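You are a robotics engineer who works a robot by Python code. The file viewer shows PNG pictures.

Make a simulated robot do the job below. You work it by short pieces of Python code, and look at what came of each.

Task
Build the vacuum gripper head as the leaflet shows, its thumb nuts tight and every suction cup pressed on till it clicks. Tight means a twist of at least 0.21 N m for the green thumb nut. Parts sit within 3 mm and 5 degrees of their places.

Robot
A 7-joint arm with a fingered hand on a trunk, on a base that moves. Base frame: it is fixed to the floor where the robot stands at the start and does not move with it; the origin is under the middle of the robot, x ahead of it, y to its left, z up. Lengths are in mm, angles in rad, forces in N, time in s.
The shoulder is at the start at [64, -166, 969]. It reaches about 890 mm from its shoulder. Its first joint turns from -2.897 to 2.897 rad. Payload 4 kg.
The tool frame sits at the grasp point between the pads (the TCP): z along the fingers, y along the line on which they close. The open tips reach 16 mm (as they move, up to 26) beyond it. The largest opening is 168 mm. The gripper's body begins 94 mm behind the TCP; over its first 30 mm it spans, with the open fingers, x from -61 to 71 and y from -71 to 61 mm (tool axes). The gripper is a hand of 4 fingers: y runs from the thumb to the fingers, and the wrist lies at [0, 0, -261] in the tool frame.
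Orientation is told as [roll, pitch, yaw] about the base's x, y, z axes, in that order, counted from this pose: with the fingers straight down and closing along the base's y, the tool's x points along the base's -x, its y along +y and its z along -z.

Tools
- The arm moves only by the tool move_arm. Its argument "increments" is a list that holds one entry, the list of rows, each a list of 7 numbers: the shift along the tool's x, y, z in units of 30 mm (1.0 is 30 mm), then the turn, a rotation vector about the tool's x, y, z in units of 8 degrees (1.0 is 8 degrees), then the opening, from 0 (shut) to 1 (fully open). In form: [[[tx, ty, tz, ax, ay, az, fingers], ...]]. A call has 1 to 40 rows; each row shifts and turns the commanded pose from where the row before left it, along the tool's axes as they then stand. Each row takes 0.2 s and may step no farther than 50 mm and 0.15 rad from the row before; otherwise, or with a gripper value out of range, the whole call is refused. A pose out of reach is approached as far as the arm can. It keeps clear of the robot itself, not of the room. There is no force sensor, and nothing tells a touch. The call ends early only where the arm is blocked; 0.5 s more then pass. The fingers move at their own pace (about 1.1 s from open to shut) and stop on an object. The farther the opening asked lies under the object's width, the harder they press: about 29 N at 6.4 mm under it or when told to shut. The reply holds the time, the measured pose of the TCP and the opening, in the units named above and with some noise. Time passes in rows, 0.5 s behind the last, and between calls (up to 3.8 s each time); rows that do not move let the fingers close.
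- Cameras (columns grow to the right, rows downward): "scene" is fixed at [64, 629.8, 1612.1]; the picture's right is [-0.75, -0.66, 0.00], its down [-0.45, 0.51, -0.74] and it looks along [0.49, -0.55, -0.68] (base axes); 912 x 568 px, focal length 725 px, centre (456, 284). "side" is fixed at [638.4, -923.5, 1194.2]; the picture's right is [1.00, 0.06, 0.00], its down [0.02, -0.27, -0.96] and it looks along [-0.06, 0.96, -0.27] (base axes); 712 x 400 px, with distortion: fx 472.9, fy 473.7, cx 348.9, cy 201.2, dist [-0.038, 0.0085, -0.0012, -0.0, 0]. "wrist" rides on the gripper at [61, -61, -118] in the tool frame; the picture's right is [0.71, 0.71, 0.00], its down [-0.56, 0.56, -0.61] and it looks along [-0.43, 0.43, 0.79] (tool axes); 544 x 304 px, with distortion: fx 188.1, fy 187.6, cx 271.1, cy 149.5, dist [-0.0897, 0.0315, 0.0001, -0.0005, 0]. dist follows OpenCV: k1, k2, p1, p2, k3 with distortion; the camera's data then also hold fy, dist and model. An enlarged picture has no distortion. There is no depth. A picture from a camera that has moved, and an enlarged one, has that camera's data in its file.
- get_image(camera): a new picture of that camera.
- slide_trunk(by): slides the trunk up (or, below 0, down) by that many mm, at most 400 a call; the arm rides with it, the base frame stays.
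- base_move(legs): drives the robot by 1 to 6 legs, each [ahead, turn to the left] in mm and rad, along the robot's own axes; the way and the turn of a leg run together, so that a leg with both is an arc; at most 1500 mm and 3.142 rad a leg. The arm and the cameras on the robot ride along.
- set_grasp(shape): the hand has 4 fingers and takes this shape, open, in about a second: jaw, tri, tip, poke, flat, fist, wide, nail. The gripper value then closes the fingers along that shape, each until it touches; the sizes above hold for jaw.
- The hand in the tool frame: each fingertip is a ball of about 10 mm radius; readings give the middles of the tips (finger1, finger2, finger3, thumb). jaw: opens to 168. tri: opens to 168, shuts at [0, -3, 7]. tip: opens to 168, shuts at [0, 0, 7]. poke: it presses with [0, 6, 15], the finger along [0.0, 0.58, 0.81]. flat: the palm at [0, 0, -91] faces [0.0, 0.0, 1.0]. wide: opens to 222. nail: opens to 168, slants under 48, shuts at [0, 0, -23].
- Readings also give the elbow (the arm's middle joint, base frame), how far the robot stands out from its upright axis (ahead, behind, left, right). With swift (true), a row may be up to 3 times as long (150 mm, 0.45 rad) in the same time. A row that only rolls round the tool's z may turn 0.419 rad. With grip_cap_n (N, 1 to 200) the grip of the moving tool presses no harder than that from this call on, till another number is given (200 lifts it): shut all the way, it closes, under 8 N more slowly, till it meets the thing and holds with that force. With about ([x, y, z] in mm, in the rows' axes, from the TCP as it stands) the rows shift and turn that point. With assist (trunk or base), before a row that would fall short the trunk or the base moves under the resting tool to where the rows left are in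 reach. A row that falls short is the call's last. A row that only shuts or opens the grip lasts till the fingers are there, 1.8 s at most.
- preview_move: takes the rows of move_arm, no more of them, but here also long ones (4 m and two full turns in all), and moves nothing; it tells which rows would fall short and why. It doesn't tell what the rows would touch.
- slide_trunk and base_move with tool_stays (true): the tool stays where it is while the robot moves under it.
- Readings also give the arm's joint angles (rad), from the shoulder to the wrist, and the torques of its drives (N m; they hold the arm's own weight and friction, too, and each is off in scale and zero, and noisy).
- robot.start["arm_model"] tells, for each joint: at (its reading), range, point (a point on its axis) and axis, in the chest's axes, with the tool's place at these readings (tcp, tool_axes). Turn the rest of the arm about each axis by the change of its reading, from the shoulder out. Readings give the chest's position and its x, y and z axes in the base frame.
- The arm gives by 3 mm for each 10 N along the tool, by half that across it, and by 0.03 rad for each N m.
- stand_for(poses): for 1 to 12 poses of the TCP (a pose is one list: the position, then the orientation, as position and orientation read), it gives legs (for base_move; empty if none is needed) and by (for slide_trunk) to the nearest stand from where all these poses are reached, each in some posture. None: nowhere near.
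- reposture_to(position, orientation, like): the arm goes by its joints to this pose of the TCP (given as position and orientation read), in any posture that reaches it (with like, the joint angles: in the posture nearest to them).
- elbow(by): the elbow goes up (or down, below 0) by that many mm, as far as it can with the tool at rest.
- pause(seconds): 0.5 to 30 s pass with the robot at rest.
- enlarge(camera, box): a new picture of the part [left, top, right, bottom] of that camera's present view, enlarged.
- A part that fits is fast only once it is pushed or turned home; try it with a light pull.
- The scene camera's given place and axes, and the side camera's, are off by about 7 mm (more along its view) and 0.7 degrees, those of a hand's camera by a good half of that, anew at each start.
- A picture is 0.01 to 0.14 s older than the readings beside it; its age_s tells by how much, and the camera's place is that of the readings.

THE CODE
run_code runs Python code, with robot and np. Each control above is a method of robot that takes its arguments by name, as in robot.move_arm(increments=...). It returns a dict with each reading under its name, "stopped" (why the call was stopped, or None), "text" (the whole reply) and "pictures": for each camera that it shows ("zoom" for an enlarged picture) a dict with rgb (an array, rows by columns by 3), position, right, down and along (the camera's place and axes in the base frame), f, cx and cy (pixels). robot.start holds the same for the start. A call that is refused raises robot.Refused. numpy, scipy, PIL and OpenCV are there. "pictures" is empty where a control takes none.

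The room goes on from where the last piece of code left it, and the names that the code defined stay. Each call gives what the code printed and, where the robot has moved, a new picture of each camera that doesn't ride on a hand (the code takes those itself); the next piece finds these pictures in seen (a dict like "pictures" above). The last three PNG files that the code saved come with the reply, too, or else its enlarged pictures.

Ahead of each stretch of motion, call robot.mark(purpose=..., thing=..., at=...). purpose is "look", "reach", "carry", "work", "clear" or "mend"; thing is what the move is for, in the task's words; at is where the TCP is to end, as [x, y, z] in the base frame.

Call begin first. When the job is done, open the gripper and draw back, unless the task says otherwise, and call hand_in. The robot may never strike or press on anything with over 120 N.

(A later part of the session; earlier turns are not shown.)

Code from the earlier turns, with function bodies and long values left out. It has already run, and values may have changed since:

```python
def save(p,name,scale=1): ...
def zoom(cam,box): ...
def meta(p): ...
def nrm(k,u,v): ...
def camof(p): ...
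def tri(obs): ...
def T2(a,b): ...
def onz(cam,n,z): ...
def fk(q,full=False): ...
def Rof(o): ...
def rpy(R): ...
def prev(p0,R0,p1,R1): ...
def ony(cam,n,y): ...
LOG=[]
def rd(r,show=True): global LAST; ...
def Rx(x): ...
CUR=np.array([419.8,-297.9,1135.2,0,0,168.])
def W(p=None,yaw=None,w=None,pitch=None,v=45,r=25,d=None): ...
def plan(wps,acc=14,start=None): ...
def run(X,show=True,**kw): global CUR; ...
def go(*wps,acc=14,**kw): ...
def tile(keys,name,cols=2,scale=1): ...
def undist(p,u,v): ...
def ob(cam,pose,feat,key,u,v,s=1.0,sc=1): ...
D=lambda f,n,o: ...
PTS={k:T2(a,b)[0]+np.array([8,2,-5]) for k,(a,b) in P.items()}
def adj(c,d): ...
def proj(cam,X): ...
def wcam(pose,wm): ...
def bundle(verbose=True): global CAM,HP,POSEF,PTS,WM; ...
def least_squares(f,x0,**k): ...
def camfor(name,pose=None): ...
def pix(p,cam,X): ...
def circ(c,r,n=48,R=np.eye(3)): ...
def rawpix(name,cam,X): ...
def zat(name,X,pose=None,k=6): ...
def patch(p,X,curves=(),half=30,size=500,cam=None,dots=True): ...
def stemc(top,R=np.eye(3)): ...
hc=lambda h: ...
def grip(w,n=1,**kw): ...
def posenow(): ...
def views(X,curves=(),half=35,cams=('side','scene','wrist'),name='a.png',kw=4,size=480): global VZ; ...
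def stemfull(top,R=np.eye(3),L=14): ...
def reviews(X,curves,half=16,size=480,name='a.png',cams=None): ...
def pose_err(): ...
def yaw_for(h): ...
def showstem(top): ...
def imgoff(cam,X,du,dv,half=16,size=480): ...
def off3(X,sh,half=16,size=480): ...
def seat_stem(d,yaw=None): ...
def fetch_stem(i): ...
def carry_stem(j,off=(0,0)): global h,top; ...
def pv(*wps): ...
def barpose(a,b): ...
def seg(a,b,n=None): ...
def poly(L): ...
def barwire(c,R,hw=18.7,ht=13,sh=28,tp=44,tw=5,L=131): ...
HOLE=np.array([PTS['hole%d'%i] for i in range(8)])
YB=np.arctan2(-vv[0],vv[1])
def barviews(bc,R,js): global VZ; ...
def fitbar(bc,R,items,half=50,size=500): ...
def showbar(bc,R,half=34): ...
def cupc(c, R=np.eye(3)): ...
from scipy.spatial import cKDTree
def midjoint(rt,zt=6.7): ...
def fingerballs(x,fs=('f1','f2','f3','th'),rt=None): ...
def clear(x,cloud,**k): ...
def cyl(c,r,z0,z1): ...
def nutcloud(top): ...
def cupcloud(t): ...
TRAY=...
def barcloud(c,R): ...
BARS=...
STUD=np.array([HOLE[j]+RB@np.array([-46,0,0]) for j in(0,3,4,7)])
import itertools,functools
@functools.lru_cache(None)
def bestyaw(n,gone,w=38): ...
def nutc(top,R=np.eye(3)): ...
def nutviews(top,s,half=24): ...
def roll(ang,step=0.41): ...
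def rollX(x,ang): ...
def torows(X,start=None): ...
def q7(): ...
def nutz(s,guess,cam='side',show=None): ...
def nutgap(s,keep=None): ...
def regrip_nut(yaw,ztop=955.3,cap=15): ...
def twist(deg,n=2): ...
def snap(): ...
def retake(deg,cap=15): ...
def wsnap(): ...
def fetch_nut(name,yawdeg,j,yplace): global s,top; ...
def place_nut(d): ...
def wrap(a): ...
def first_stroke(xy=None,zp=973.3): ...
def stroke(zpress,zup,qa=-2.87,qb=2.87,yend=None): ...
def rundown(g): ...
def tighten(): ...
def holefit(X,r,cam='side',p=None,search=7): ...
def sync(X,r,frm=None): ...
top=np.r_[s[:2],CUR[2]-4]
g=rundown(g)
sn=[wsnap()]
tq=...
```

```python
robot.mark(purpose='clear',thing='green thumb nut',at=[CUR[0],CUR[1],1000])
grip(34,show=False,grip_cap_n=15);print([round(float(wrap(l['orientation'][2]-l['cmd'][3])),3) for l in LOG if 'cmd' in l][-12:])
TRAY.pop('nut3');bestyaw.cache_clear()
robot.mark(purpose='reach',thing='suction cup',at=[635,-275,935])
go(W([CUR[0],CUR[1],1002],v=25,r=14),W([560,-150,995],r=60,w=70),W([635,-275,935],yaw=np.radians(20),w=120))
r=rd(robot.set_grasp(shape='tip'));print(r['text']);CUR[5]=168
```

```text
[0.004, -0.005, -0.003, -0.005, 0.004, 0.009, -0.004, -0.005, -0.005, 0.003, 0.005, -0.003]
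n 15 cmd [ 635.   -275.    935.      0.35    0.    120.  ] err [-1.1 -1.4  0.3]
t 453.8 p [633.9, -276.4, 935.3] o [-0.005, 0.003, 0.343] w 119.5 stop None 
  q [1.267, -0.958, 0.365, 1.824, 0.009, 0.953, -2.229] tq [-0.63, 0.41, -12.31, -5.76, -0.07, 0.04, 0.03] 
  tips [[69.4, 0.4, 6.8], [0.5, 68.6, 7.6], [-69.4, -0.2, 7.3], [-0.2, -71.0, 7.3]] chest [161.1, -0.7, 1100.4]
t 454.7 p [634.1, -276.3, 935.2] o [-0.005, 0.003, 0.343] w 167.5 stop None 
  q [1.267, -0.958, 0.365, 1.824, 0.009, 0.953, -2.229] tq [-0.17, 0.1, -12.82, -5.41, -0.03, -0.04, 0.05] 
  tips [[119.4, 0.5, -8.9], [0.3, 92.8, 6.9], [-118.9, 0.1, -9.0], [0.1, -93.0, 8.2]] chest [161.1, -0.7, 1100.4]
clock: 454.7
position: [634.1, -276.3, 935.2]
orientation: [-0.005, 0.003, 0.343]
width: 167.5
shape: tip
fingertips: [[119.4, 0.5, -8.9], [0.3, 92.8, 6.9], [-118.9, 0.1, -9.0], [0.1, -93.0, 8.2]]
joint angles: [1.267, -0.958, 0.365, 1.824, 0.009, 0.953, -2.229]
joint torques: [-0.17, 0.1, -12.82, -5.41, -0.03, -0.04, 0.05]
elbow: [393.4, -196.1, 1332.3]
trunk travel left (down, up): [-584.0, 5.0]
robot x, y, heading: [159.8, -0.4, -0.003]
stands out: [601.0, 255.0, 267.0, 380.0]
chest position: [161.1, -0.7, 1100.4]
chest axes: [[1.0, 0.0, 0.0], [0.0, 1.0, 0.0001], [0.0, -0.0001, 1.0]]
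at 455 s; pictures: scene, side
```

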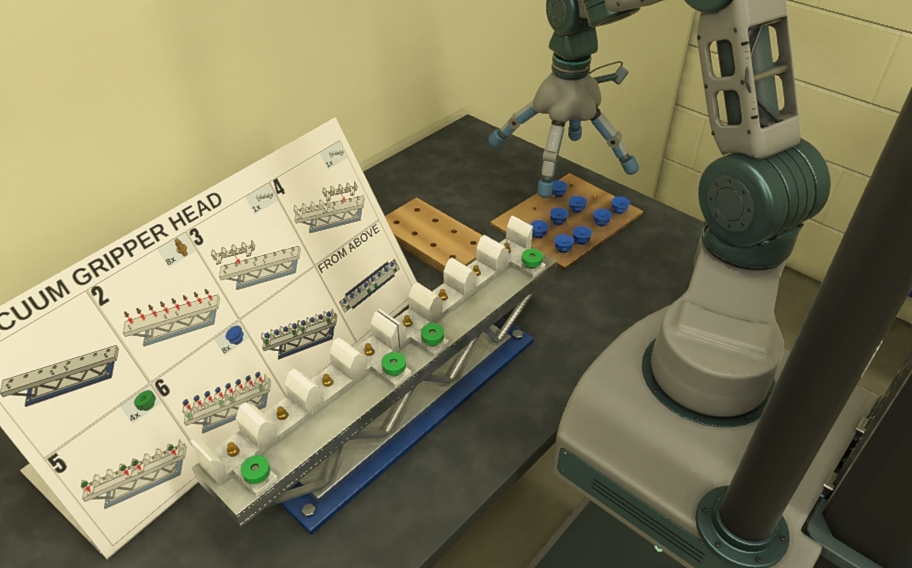

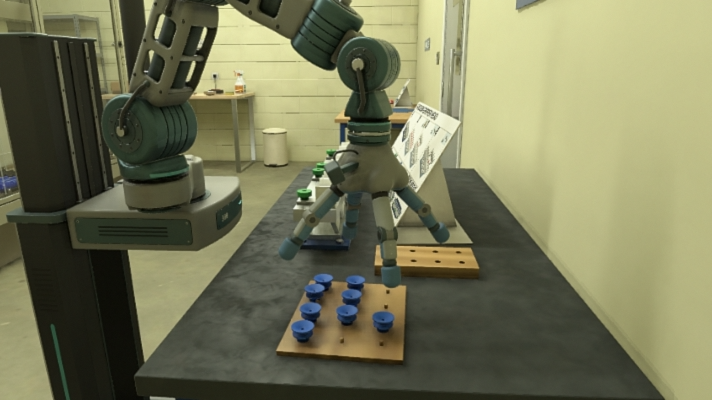

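```python
def tipballs(x,rt=None):
    C,r=fingerballs(x,fs=('f2','th'),rt=rt);R=Rx(x);C=list(C);r=list(r)
    for sg in(1,-1):
        a=np.array([sg*119,0,-9.]);b=np.array([sg*45,0,-96.])
        for t in np.linspace(0,0.9,45): C.append(x[:3]+R@(a+(b-a)*t));r.append(12)
    return np.array(C),np.array(r)
def clear2(x,tree,rt=None):
    C,r=tipballs(np.array(x,float),rt);return (tree.query(C)[0]-r).min()
U,V,Wz=np.meshgrid(np.linspace(484,571,30),np.linspace(-63,0,20),np.linspace(820,975,40));BEAMEND=np.c_[U.ravel(),V.ravel(),Wz.ravel()]
CUPTOP=848.4
@functools.lru_cache(None)
def cupyaw(n,gone):
    cl=cKDTree(np.vstack([v for k,v in TRAY.items() if k!=n and k not in gone]+[BEAMEND[::3]]));p=PTS[n]
    return [(a,round(float(min(clear2([p[0],p[1],CUPTOP+6.2+dz,np.radians(a),0,44],cl) for dz in(0,30))),1)) for a in range(-135,46,5)]
order=['cup7','cup3','cup6','cup2','cup5','cup4','cup1','cup0']
for i,n in enumerate(order): print(n,[(a,c) for a,c in cupyaw(n,frozenset(order[:i])) if c>3.5])
NUTS=np.vstack([nutcloud(np.r_[x[:2],955.3]) for x in STUD])
for j in(7,6,4,3,0):
    h=HOLE[j];T=cKDTree(np.vstack([BARS,NUTS]+[cupcloud(x+[0,0,34]) for k,x in enumerate(HOLE) if k!=j]))
    print(j,[(a,round(clear2([h[0],h[1],963.5+6.2,YB+np.radians(90+a),0,0],T,rt=22.5),1),round(clear2([h[0],h[1],963.5+6.2,YB+np.radians(90+a),0,38],T),1)) for a in(-30,-25,-20,-15,15,20,25,30)])
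```

```text
cup7 [(-70, 4.4), (-60, 4.6), (-55, 10.5), (-50, 11.7), (-45, 6.3), (-40, 4.1), (-35, 4.3), (-30, 7.1), (-25, 6.4), (-20, 3.7), (-15, 3.7), (5, 3.8), (10, 3.9), (15, 6.4), (20, 4.4), (25, 3.7), (30, 8.7), (35, 8.3), (40, 5.5)]
cup3 [(-135, 6.2), (-125, 6.4), (-120, 6.7), (-110, 5.9), (-105, 7.9), (-95, 4.9), (-90, 8.1), (-85, 3.6), (-80, 4.6), (-75, 10.7), (-70, 16.3), (-65, 14.8), (-60, 13.6), (-55, 12.6), (-50, 9.8), (-45, 7.0), (-40, 4.2), (30, 3.6), (35, 6.3), (40, 9.2), (45, 6.2)]
cup6 [(-135, 9.6), (-130, 6.8), (-125, 4.1), (-55, 5.2), (-50, 8.1), (-45, 7.1), (-40, 4.3), (30, 3.6), (35, 6.4), (40, 9.3), (45, 9.6)]
cup2 [(-135, 6.3), (-125, 6.4), (-120, 6.8), (-110, 5.9), (-105, 5.6), (-85, 4.9), (-80, 9.8), (-75, 16.8), (-70, 16.4), (-65, 14.8), (-60, 13.7), (-55, 13.0), (-50, 12.9), (-45, 13.2), (-40, 14.1), (-35, 15.4), (-30, 12.9), (-25, 10.3), (-20, 8.0), (-15, 6.1), (-10, 4.7), (-5, 3.7), (10, 3.9), (15, 5.0), (20, 6.6), (25, 8.6), (30, 11.0), (35, 13.6), (40, 13.4), (45, 6.3)]
cup5 [(-135, 10.0), (-130, 7.7), (-125, 5.6), (-120, 3.9), (-90, 4.4), (-85, 6.3), (-80, 8.5), (-75, 11.0), (-70, 13.7), (-65, 16.6), (-60, 15.5), (-55, 12.8), (-50, 9.9), (-45, 7.1), (-40, 4.3), (30, 3.7), (35, 6.5), (40, 9.3), (45, 10.0)]
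cup4 [(-135, 9.2), (-130, 6.4), (-125, 3.7), (-60, 6.2), (-55, 9.0), (-50, 11.9), (-45, 13.7), (-40, 15.6), (-35, 17.8), (-30, 20.3), (-25, 23.0), (-20, 25.9), (-15, 28.8), (-10, 31.8), (-5, 34.4), (0, 33.6), (5, 31.1), (10, 27.3), (15, 24.0), (20, 21.7), (25, 20.4), (30, 17.7), (35, 14.9), (40, 12.0), (45, 9.2)]
cup1 [(-135, 9.1), (-130, 9.8), (-125, 10.6), (-120, 11.3), (-115, 12.3), (-110, 13.3), (-105, 14.4), (-100, 15.4), (-95, 16.5), (-90, 17.0), (-85, 14.6), (-80, 12.1), (-75, 9.5), (-70, 6.9), (-65, 4.2), (35, 3.9), (40, 6.5), (45, 9.1)]
cup0 [(-135, 28.2), (-130, 30.8), (-125, 33.4), (-120, 36.0), (-115, 30.0), (-110, 19.7), (-105, 9.8), (-70, 4.6), (-65, 8.6), (-60, 13.4), (-55, 18.9), (-50, 25.4), (-45, 24.1), (-40, 21.7), (-35, 18.7), (-30, 17.4), (-25, 15.5), (-20, 13.9), (-15, 12.7), (-10, 12.0), (-5, 11.7), (0, 11.8), (5, 12.4), (10, 13.5), (15, 14.9), (20, 16.7), (25, 18.7), (30, 20.9), (35, 23.2), (40, 25.7), (45, 28.2)]
7 [(-30, np.float64(-0.8), np.float64(-1.7)), (-25, np.float64(0.8), np.float64(0.3)), (-20, np.float64(2.4), np.float64(-1.1)), (-15, np.float64(1.5), np.float64(-2.1)), (15, np.float64(1.5), np.float64(-2.1)), (20, np.float64(2.4), np.float64(-1.0)), (25, np.float64(0.8), np.float64(0.4)), (30, np.float64(-0.8), np.float64(-1.7))]
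6 [(-30, np.float64(-0.8), np.float64(-1.7)), (-25, np.float64(0.9), np.float64(0.6)), (-20, np.float64(2.6), np.float64(2.9)), (-15, np.float64(3.5), np.float64(3.5)), (15, np.float64(3.5), np.float64(3.5)), (20, np.float64(2.6), np.float64(2.9)), (25, np.float64(0.9), np.float64(0.6)), (30, np.float64(-0.8), np.float64(-1.7))]
4 [(-30, np.float64(-0.8), np.float64(-1.7)), (-25, np.float64(0.8), np.float64(0.3)), (-20, np.float64(2.4), np.float64(-1.1)), (-15, np.float64(1.5), np.float64(-2.1)), (15, np.float64(1.5), np.float64(-2.1)), (20, np.float64(2.4), np.float64(-1.0)), (25, np.float64(0.8), np.float64(0.4)), (30, np.float64(-0.8), np.float64(-1.7))]
3 [(-30, np.float64(-0.8), np.float64(-1.6)), (-25, np.float64(0.9), np.float64(0.3)), (-20, np.float64(2.4), np.float64(-1.1)), (-15, np.float64(1.5), np.float64(-2.1)), (15, np.float64(1.5), np.float64(-2.1)), (20, np.float64(2.4), np.float64(-1.0)), (25, np.float64(0.9), np.float64(0.4)), (30, np.float64(-0.8), np.float64(-1.6))]
0 [(-30, np.float64(-0.8), np.float64(-1.7)), (-25, np.float64(0.9), np.float64(0.3)), (-20, np.float64(2.4), np.float64(-1.1)), (-15, np.float64(1.5), np.float64(-2.1)), (15, np.float64(1.5), np.float64(-2.1)), (20, np.float64(2.4), np.float64(-1.0)), (25, np.float64(0.9), np.float64(0.4)), (30, np.float64(-0.8), np.float64(-1.6))]
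at 455 s; pictures: none, as the robot has not moved
```

```python
def cupc(c,R=np.eye(3)):
    t=np.array(c,float);z=R[:,2]
    return [np.vstack([circ(t,16,40,R),circ(t-5*z,2,10,R)]),circ(t-12*z,14.3,36,R),circ(t-21*z,8.7,24,R)]
n=PTS['cup7']
robot.mark(purpose='reach',thing='suction cup',at=[n[0],n[1],853.6])
go(W([n[0],n[1],897],yaw=np.radians(32),w=60,r=20),W([n[0],n[1],876],w=46,v=20),show=False)
sync(n,2.0)
go(W([n[0],n[1],867],v=10,r=3),W([n[0],n[1],853.6],v=10))
views(n,cupc(n+[0,0,5]),half=40,kw=3)
```

```text
sync: wrist says hand is off by [-1.8 -1. ] reading [-2.41 -1.29  1.5 ] contrast -123
yaw fix -0.0085
n 4 cmd [ 657.31 -316.61  853.6     0.55    0.     46.  ] err [-0.71 -0.49  0.  ]
t 457.9 p [656.6, -317.1, 853.6] o [0.003, 0.003, 0.548] w 47.7 stop None 
  q [1.297, -0.918, 0.667, 1.665, 0.003, 0.813, -2.501] tq [0.13, -0.23, -15.52, -4.71, -0.06, -0.1, 0.05] 
  tips [[124.5, -0.5, -13.0], [-0.1, 32.6, 6.5], [-124.9, -0.5, -13.5], [0.2, -33.2, 6.5]] chest [161.2, -0.3, 1101.0]
at 458 s; pictures: scene, side, a.png
```

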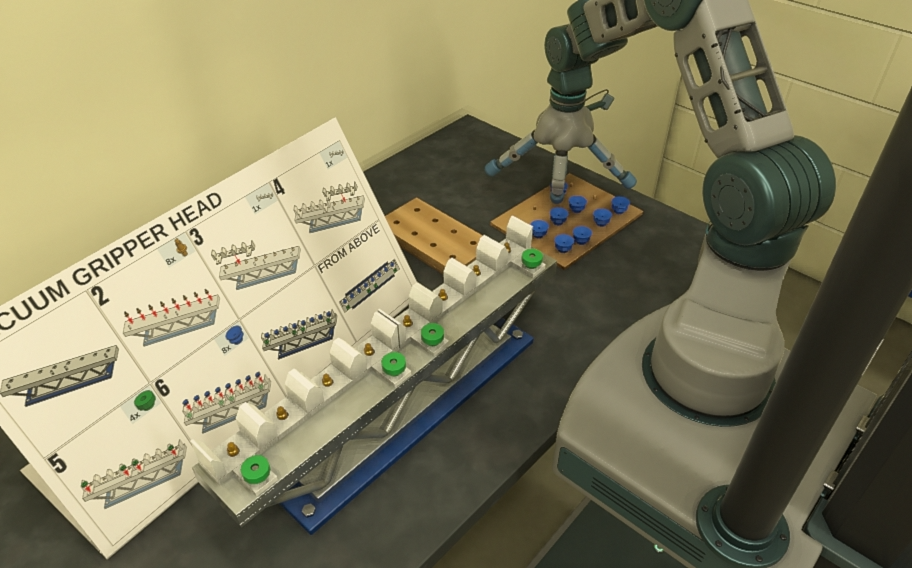

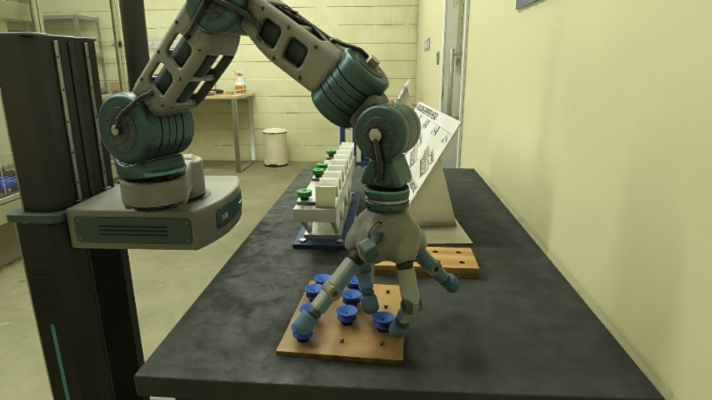

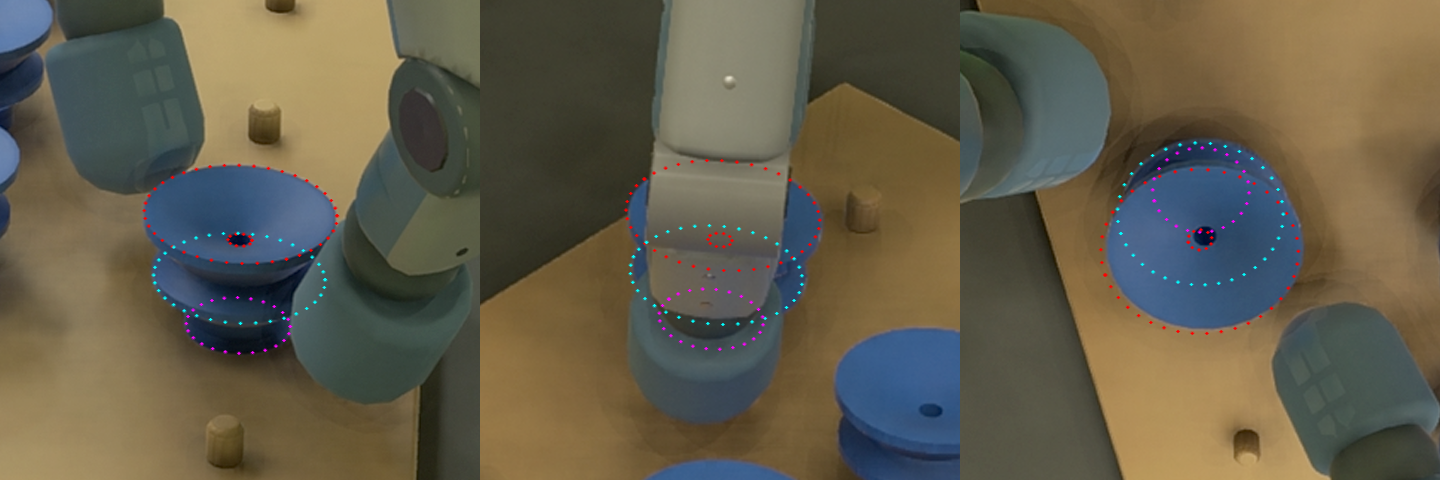

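```python
grip(0,grip_cap_n=14)
views(n,cupc(n+[0,0,5]),half=32,kw=3)
```

```text
n 1 cmd [ 657.31 -316.61  853.6     0.55    0.      0.  ] err [-0.81 -0.29  0.  ]
t 459.2 p [656.5, -316.9, 853.6] o [0.003, 0.003, 0.548] w 28.9 stop None 
  q [1.297, -0.918, 0.667, 1.665, 0.003, 0.813, -2.501] tq [-0.11, 0.09, -15.2, -5.04, -0.03, -0.04, 0.05] 
  tips [[121.4, -0.2, -9.3], [-1.0, 20.3, 6.6], [-121.1, -0.1, -10.1], [1.0, -23.4, 5.7]] chest [161.3, -0.3, 1101.0]
at 459 s; pictures: scene, side, a.png
```

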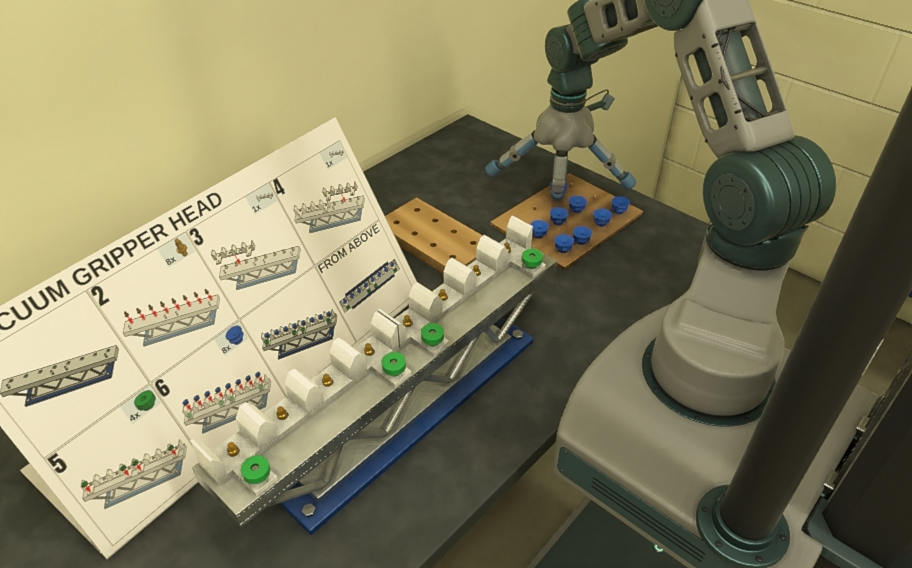

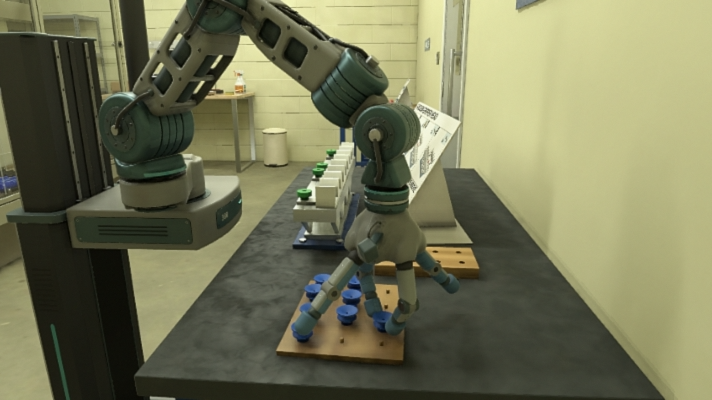

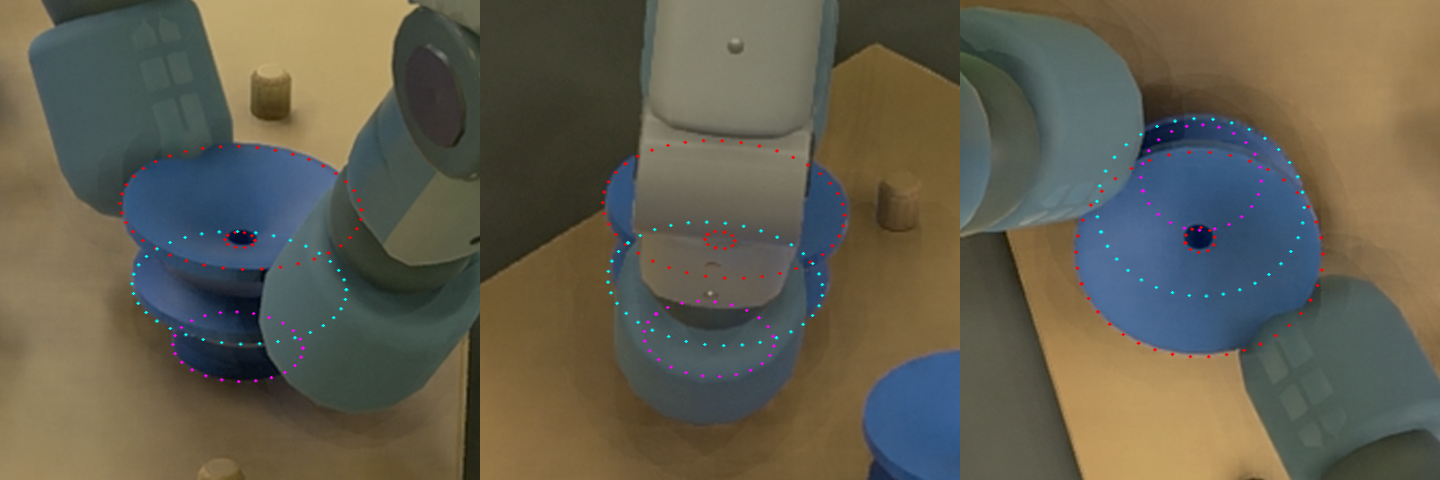

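```python
def cupviews(top,h,half=24):
    views(top-[0,0,12],cupc(top)+[circ([h[0],h[1],951.5],2.8,16)],half=half,kw=4)
def carry_cup(j,skew):
    global h,top
    h=HOLE[j];yp=YB+np.radians(90+skew);y=CUR[3];f=CUR[:3].copy()
    X=plan([W(d=[0,0,50],v=22,r=18),W([590,-205,1011],r=50,yaw=y+(yp-y)*0.45,v=40),W([h[0]+(8 if j>2 else 0),min(h[1],100),1012],yaw=yp,r=60 if j>2 else 22)]+([W([h[0],h[1],1012],r=22)] if j>2 else [])+[W([h[0],h[1],982],v=12)],acc=12)
    pr=robot.preview_move(increments=[torows(np.vstack([X,X[-1]-[0,0,20,0,0,0]]))])['text'].split('\n')[0];assert pr.startswith('every'),pr
    robot.mark(purpose='carry',thing='suction cup',at=list(X[-1,:3]))
    run(X)
    top=np.r_[h[:2],CUR[2]-5.0];cupviews(top,h)
carry_cup(7,22)
```

```text
n 31 cmd [559.5  448.75 982.     1.93   0.     0.  ] err [-2.2  -0.55 -1.4 ]
t 465.9 p [557.3, 448.2, 980.6] o [0.0, 0.002, 1.937] w 28.8 stop None 
  q [0.024, -1.236, 0.71, 1.107, 0.005, 1.326, -2.302] tq [0.16, -0.52, -17.54, -5.82, -0.09, -0.11, 0.07] 
  tips [[98.1, -0.1, 4.5], [-1.0, 20.3, 6.6], [-97.2, 0.5, 5.4], [1.0, -23.4, 5.7]] chest [161.3, -0.0, 1100.5]
at 466 s; pictures: scene, side, a.png
```

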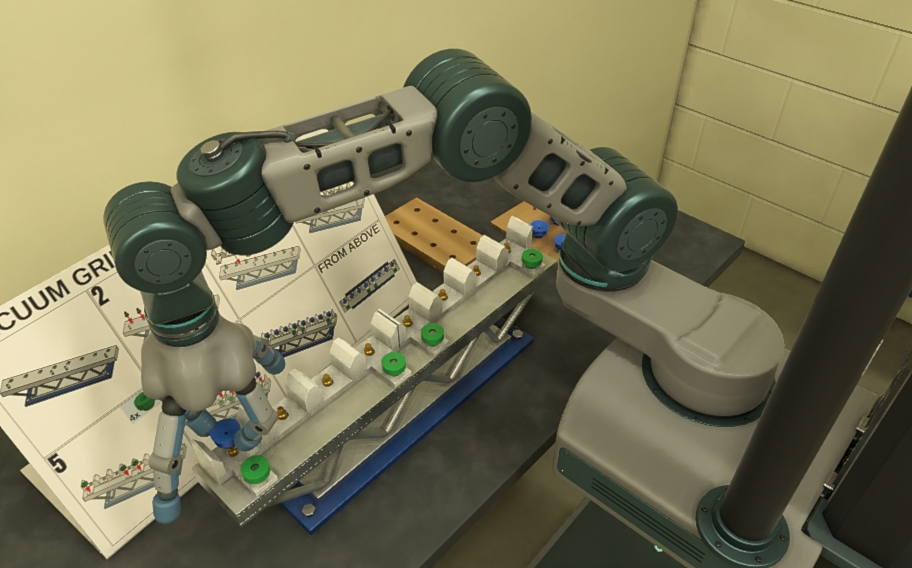

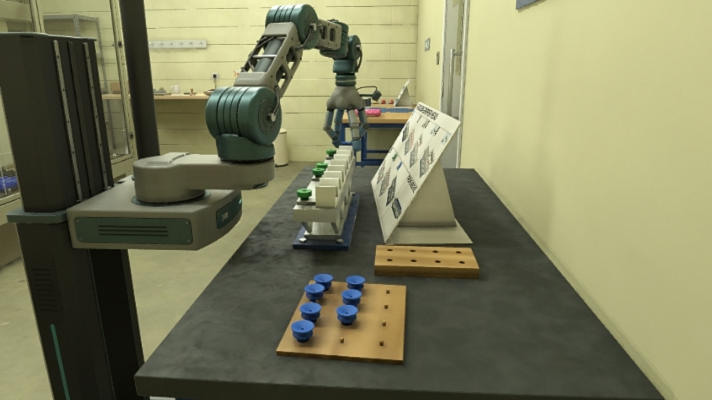

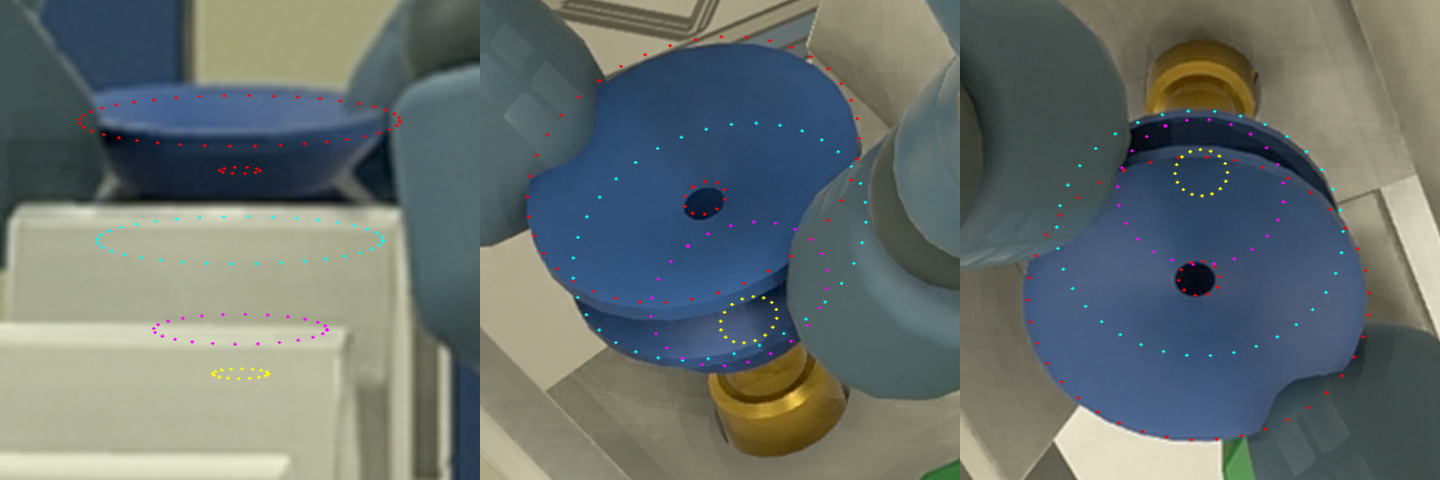

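```python
def stemring(h): return [np.vstack([circ(h+[0,0,12],6,24),circ(h+[0,0,13],4,16),circ(h+[0,0,8],6.5,24)])]
def ray_of(cam,X0,r):
    p=VZ[cam];Y,c=holefit(X0,r,p=p,search=5);return (p['cam'],proj(p['cam'],Y)),c
(o1,c1),(o2,c2)=ray_of('scene',top-[0,0,5],2.0),ray_of('wrist',top-[0,0,5],2.0)
Y,e=tri([o1,o2]);print(Y-(top-[0,0,5]),e,c1,c2)
t2=Y+[0,0,5]
tile([patch(VZ['side'],t2-[0,0,4],cupc(t2),20,700),patch(VZ['scene'],t2-[0,0,16],cupc(t2)+stemring(h),26,700),patch(VZ['wrist'],t2-[0,0,16],cupc(t2)+stemring(h),26,700)],'a.png',2)
```

```text
[-0.16  0.45 -0.4 ] 0.07015327212365628 -92.83637 -141.72392
at 466 s; pictures: a.png
```

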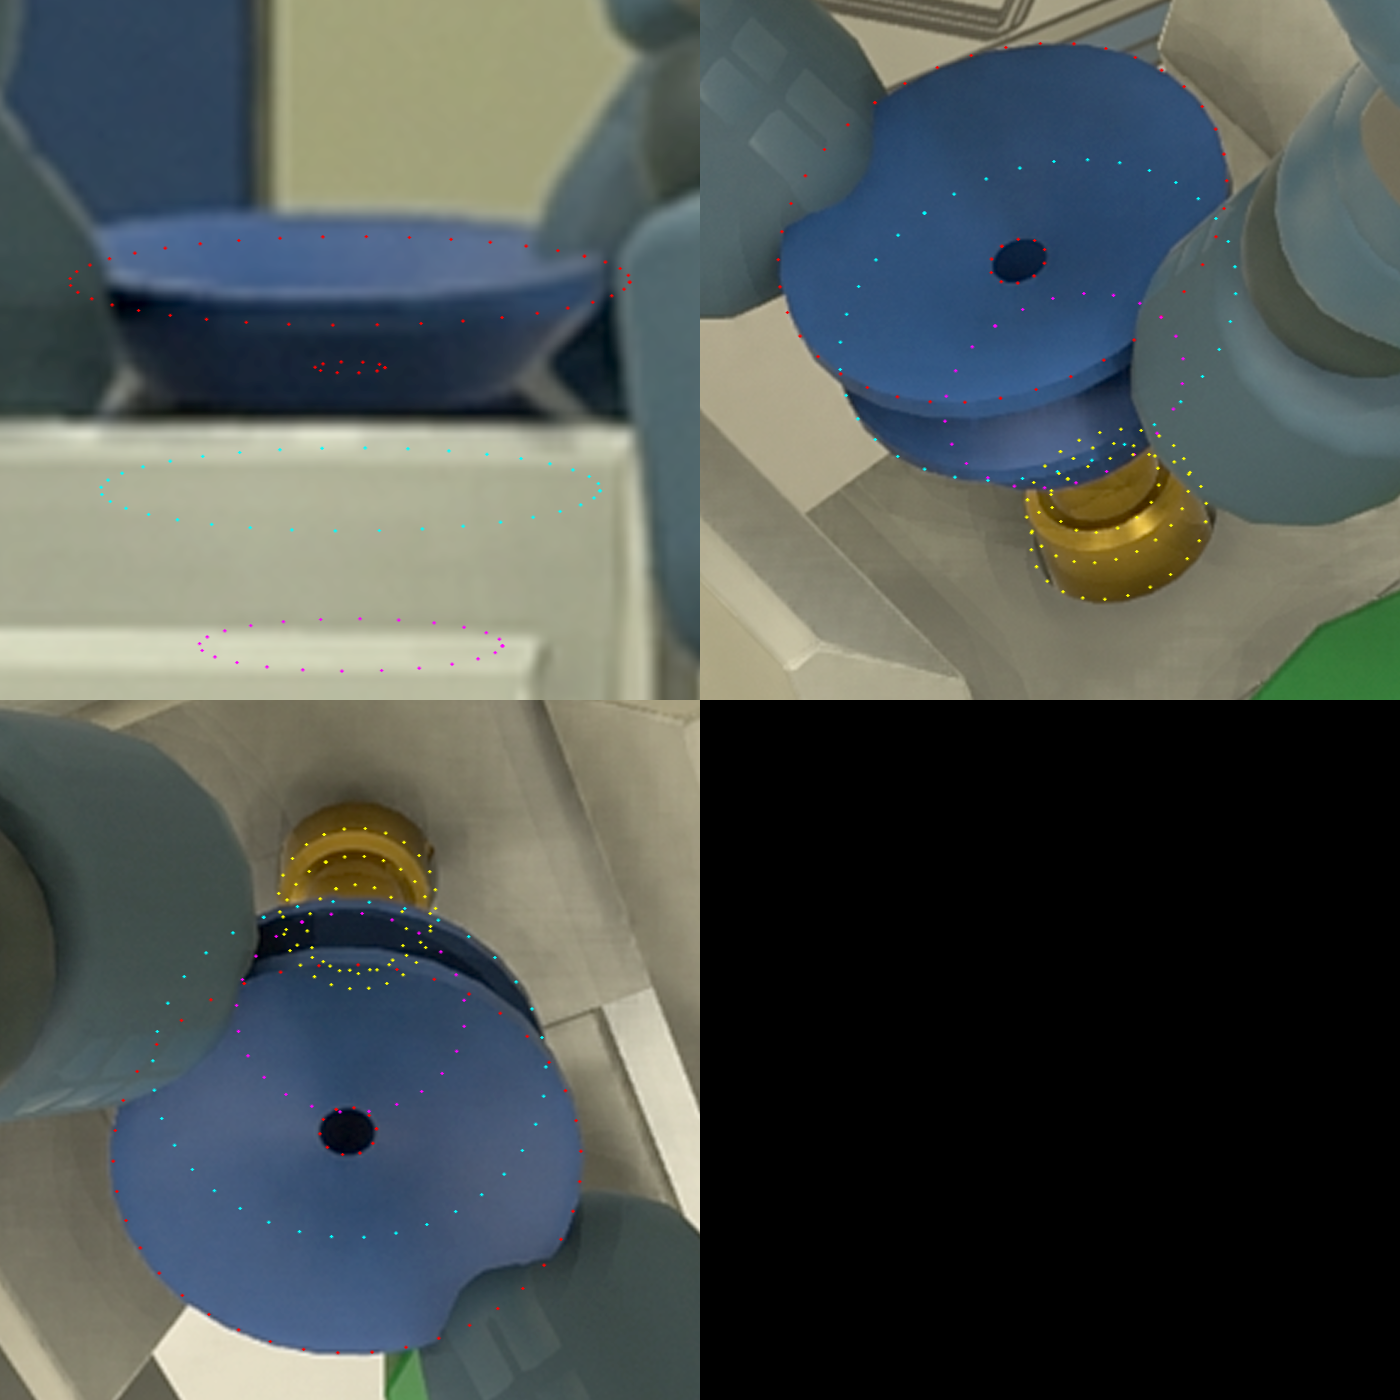

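```python
def jac_force():
    "rough upward force on the tool from joints 3 and 4"
    q=np.array(LAST['joint angles']);p,R,pts=fk(q,True);return np.hypot(*(p-pts[2])[:2])/1000,np.hypot(*(p-pts[3])[:2])/1000
def cupz(h,guess):
    p=zat('scene',np.r_[h[:2],guess-5]);Y,c=holefit(np.r_[h[:2],guess-5],2.0,p=p,search=7)
    C=CAM['scene'][0];dv=(Y-C)[:2];t=((h[:2]-C[:2])@dv)/(dv@dv);Q=C+(Y-C)*t
    return round(float(Q[2]+5),2),round(float(np.linalg.norm(Q[:2]-h[:2])),2),round(float(c))
t=CUR[:2]+[1.2,-0.8]
robot.mark(purpose='carry',thing='suction cup',at=[t[0],t[1],970])
go(W([t[0],t[1],979.5],v=4,r=1),W([t[0],t[1],970],v=4))
print(jac_force(),cupz(h,966))
cupviews(np.r_[h[:2],966.1],h)
```

```text
n 4 cmd [560.7  447.95 970.     1.93   0.     0.  ] err [-1.9  -0.05  2.6 ]
t 467.0 p [558.8, 447.9, 972.6] o [-0.001, 0.0, 1.937] w 29.3 stop None 
  q [0.033, -1.244, 0.721, 1.121, 0.005, 1.299, -2.304] tq [0.04, -0.35, -14.15, -4.53, 0.03, -0.1, 0.08] 
  tips [[98.1, -0.1, 4.5], [-1.0, 20.3, 6.6], [-97.2, 0.5, 5.4], [1.0, -23.4, 5.7]] chest [161.0, -0.3, 1100.6]
(np.float64(0.48582682881590966), np.float64(0.28574409831138103)) (969.23, 0.18, -83)
at 467 s; pictures: scene, side, a.png
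```

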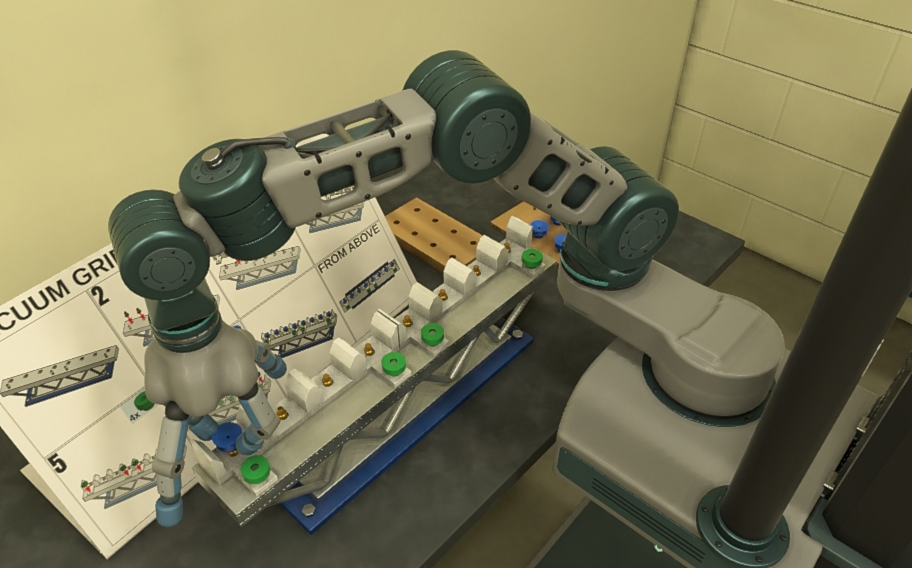

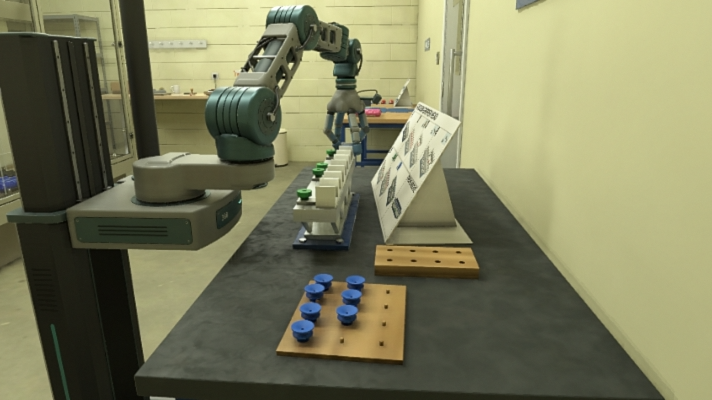

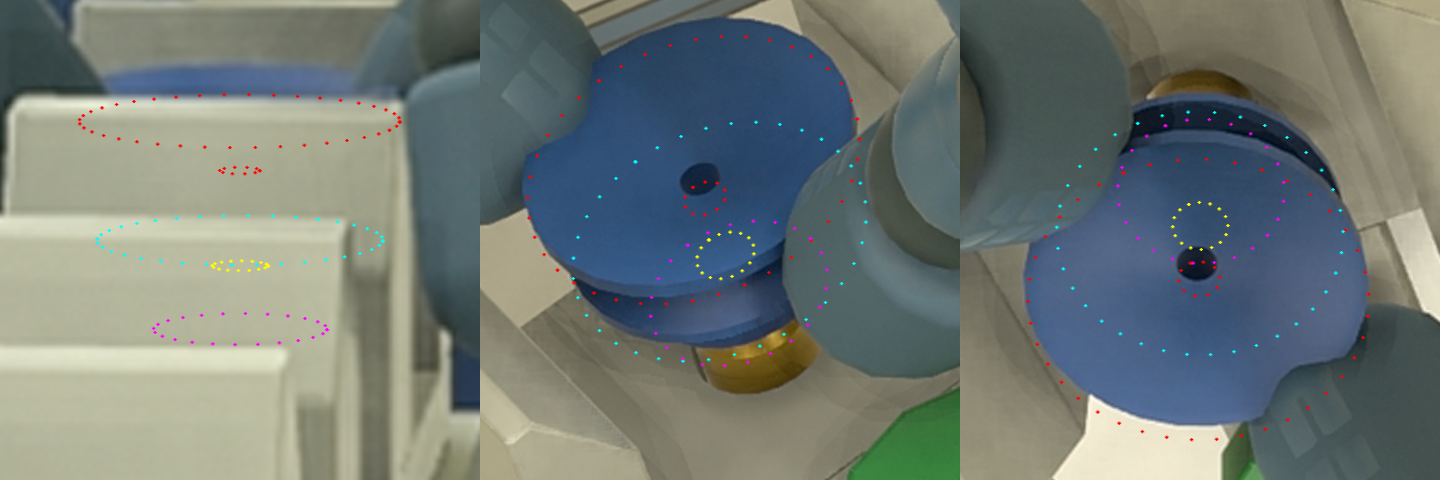

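```python
robot.mark(purpose='work',thing='suction cup',at=[CUR[0],CUR[1],963])
for z in(966.5,963):
    go(W([CUR[0],CUR[1],z],v=4),show=False);cz=cupz(h,966);print(z,pose_err(),LAST['joint torques'],LAST['fingertips'],cz)
    if cz[0]<964.5: break
cupviews(np.r_[h[:2],cz[0]],h)
```

```text
966.5 [-2.2   0.25  3.9 ] [0.17, -0.23, -12.91, -3.79, -0.05, -0.14, 0.07] [[98.1, -0.1, 4.5], [-1.0, 20.3, 6.6], [-97.2, 0.5, 5.4], [1.0, -23.4, 5.7]] (967.98, 0.03, -76)
963 [-1.3   0.35  5.7 ] [0.52, -0.09, -11.97, -3.38, 0.11, -0.25, 0.02] [[98.1, -0.1, 4.5], [0.3, 20.2, 5.6], [-97.2, 0.5, 5.4], [1.0, -23.4, 5.7]] (966.5, 0.05, -70)
at 468 s; pictures: scene, side, a.png
```

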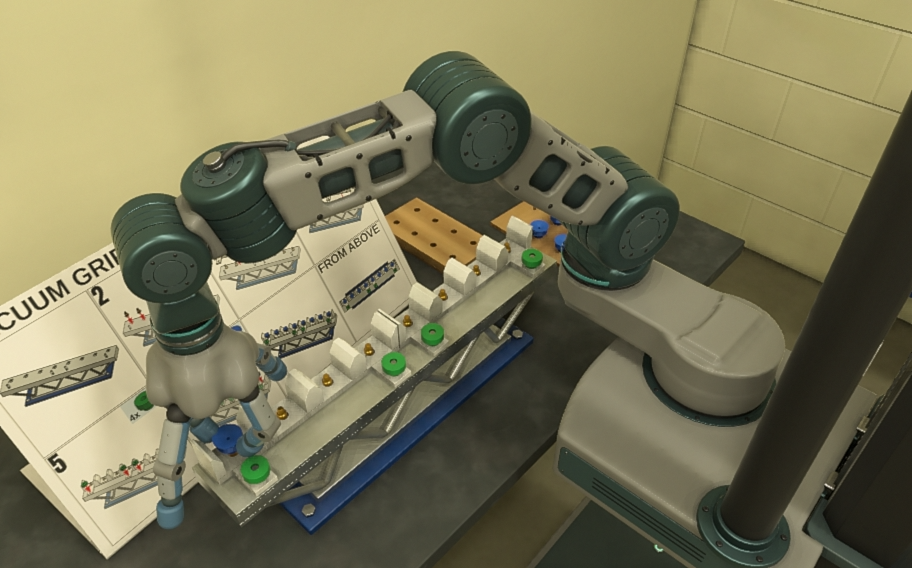

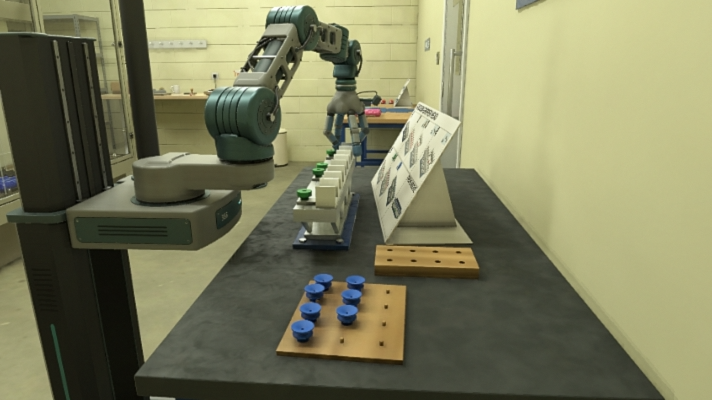

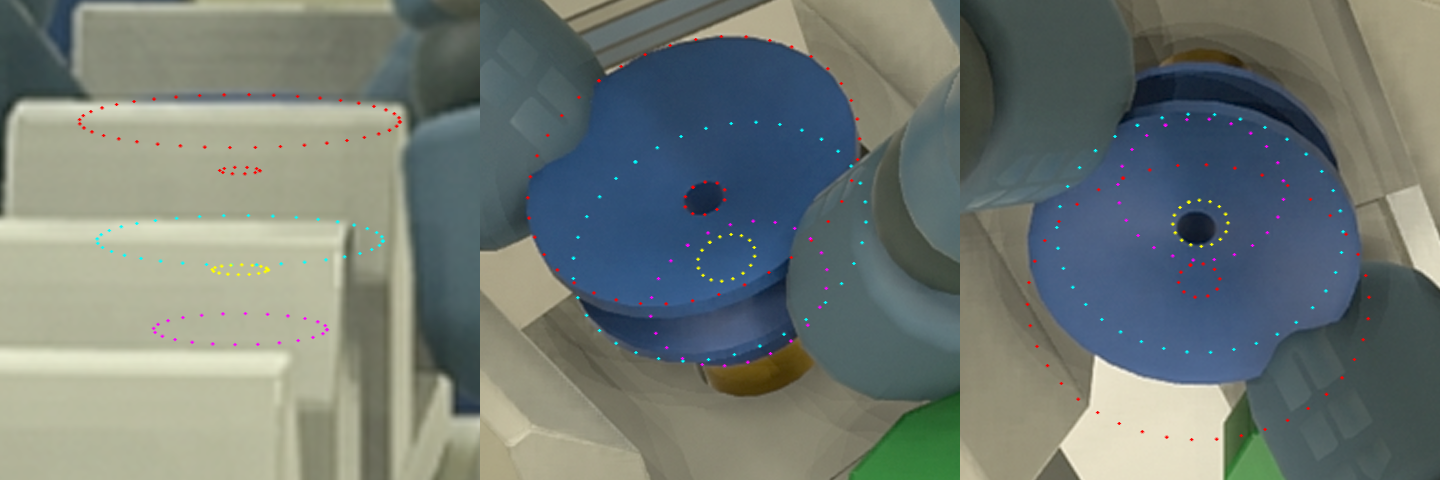

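```python
robot.mark(purpose='work',thing='suction cup',at=[CUR[0],CUR[1],956])
for z in(959.5,956):
    go(W([CUR[0],CUR[1],z],v=4),show=False);cz=cupz(h,965);print(z,pose_err(),LAST['joint torques'],LAST['fingertips'],cz)
    if cz[0]<963.9: break
cupviews(np.r_[h[:2],cz[0]],h)
```

```text
959.5 [-1.9   0.05  3.2 ] [-0.56, 0.35, -13.81, -4.88, -0.01, -0.11, 0.08] [[98.1, -0.1, 4.5], [0.3, 18.7, 4.9], [-97.2, 0.5, 5.4], [0.4, -21.5, 5.5]] (966.33, 0.02, -71)
956 [-0.7   1.05  4.2 ] [0.23, -0.14, -12.76, -3.58, 0.05, -0.14, 0.01] [[98.1, -0.1, 4.5], [0.3, 18.7, 4.9], [-97.2, 0.5, 5.4], [0.4, -21.5, 5.5]] (964.75, 0.25, -70)
at 470 s; pictures: scene, side, a.png
```

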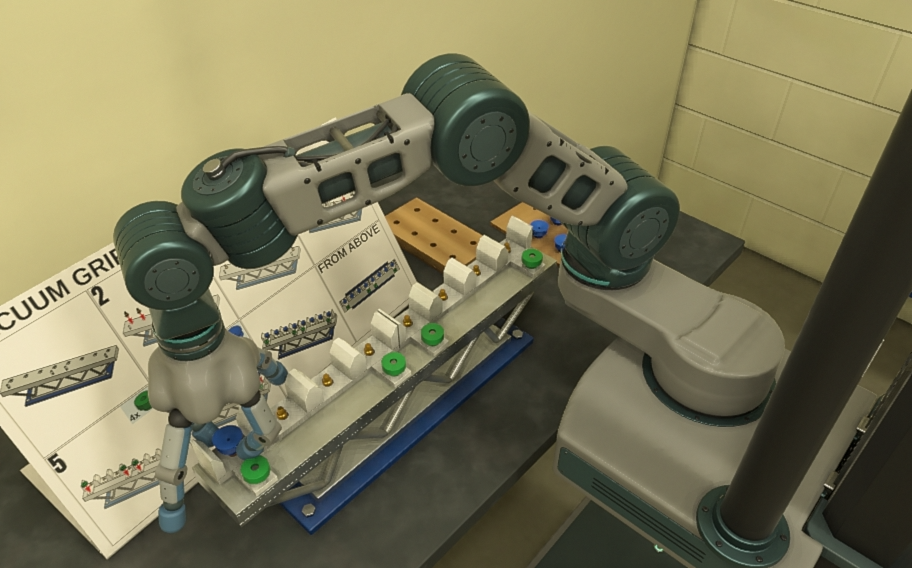

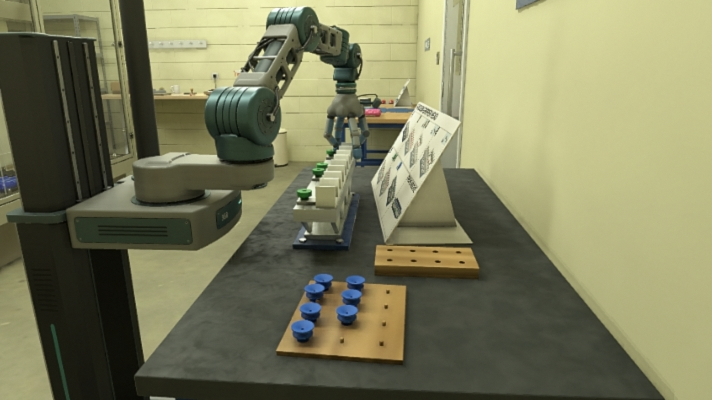

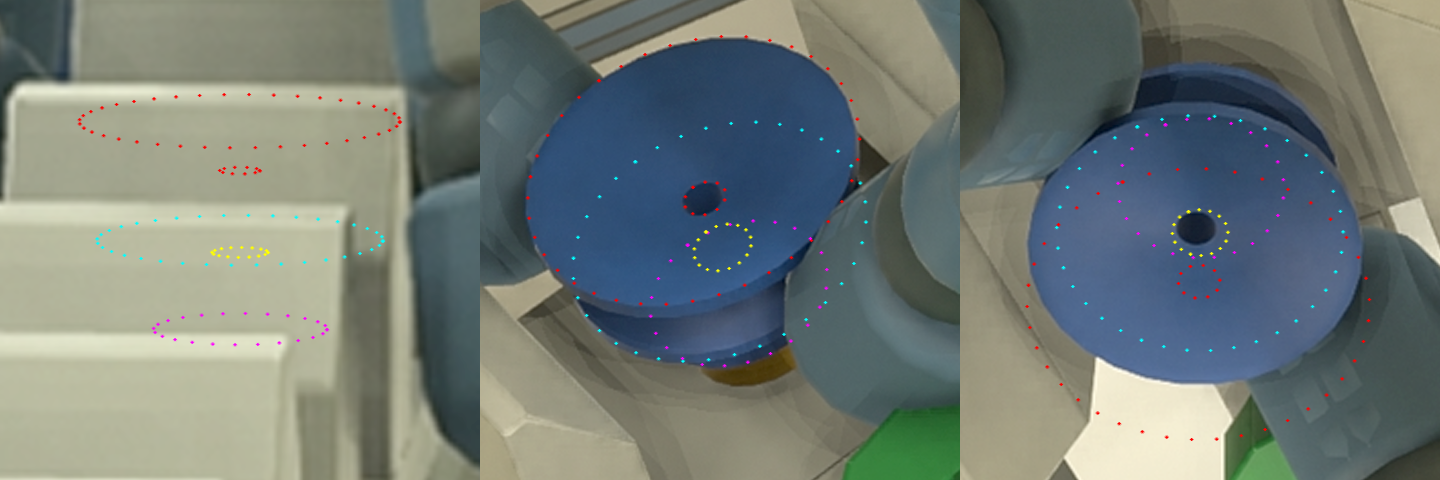

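```python
robot.mark(purpose='work',thing='suction cup',at=[CUR[0],CUR[1],951])
for z in(953.5,951):
    go(W([CUR[0],CUR[1],z],v=4),show=False,grip_cap_n=200);cz=cupz(h,964);print(z,pose_err(),LAST['joint torques'],LAST['fingertips'],cz)
    if cz[0]<963.6 and LAST['joint torques'][2]>-11: break
cupviews(np.r_[h[:2],cz[0]],h)
```

```text
953.5 [-1.3   0.75  6.  ] [0.21, -0.03, -11.75, -2.81, -0.08, 0.3, 0.06] [[98.5, 0.3, 4.5], [0.2, 19.6, 3.2], [-98.6, -0.6, 4.9], [0.5, -21.6, 5.3]] (964.71, 0.1, -70)
951 [-1.1   1.05  8.1 ] [0.64, 0.08, -9.67, -2.21, 0.02, -0.26, 0.01] [[96.2, 0.8, 5.4], [0.2, 19.6, 3.2], [-98.6, -0.6, 4.9], [-0.2, -21.7, 4.3]] (964.51, 0.05, -69)
at 471 s; pictures: scene, side, a.png
```

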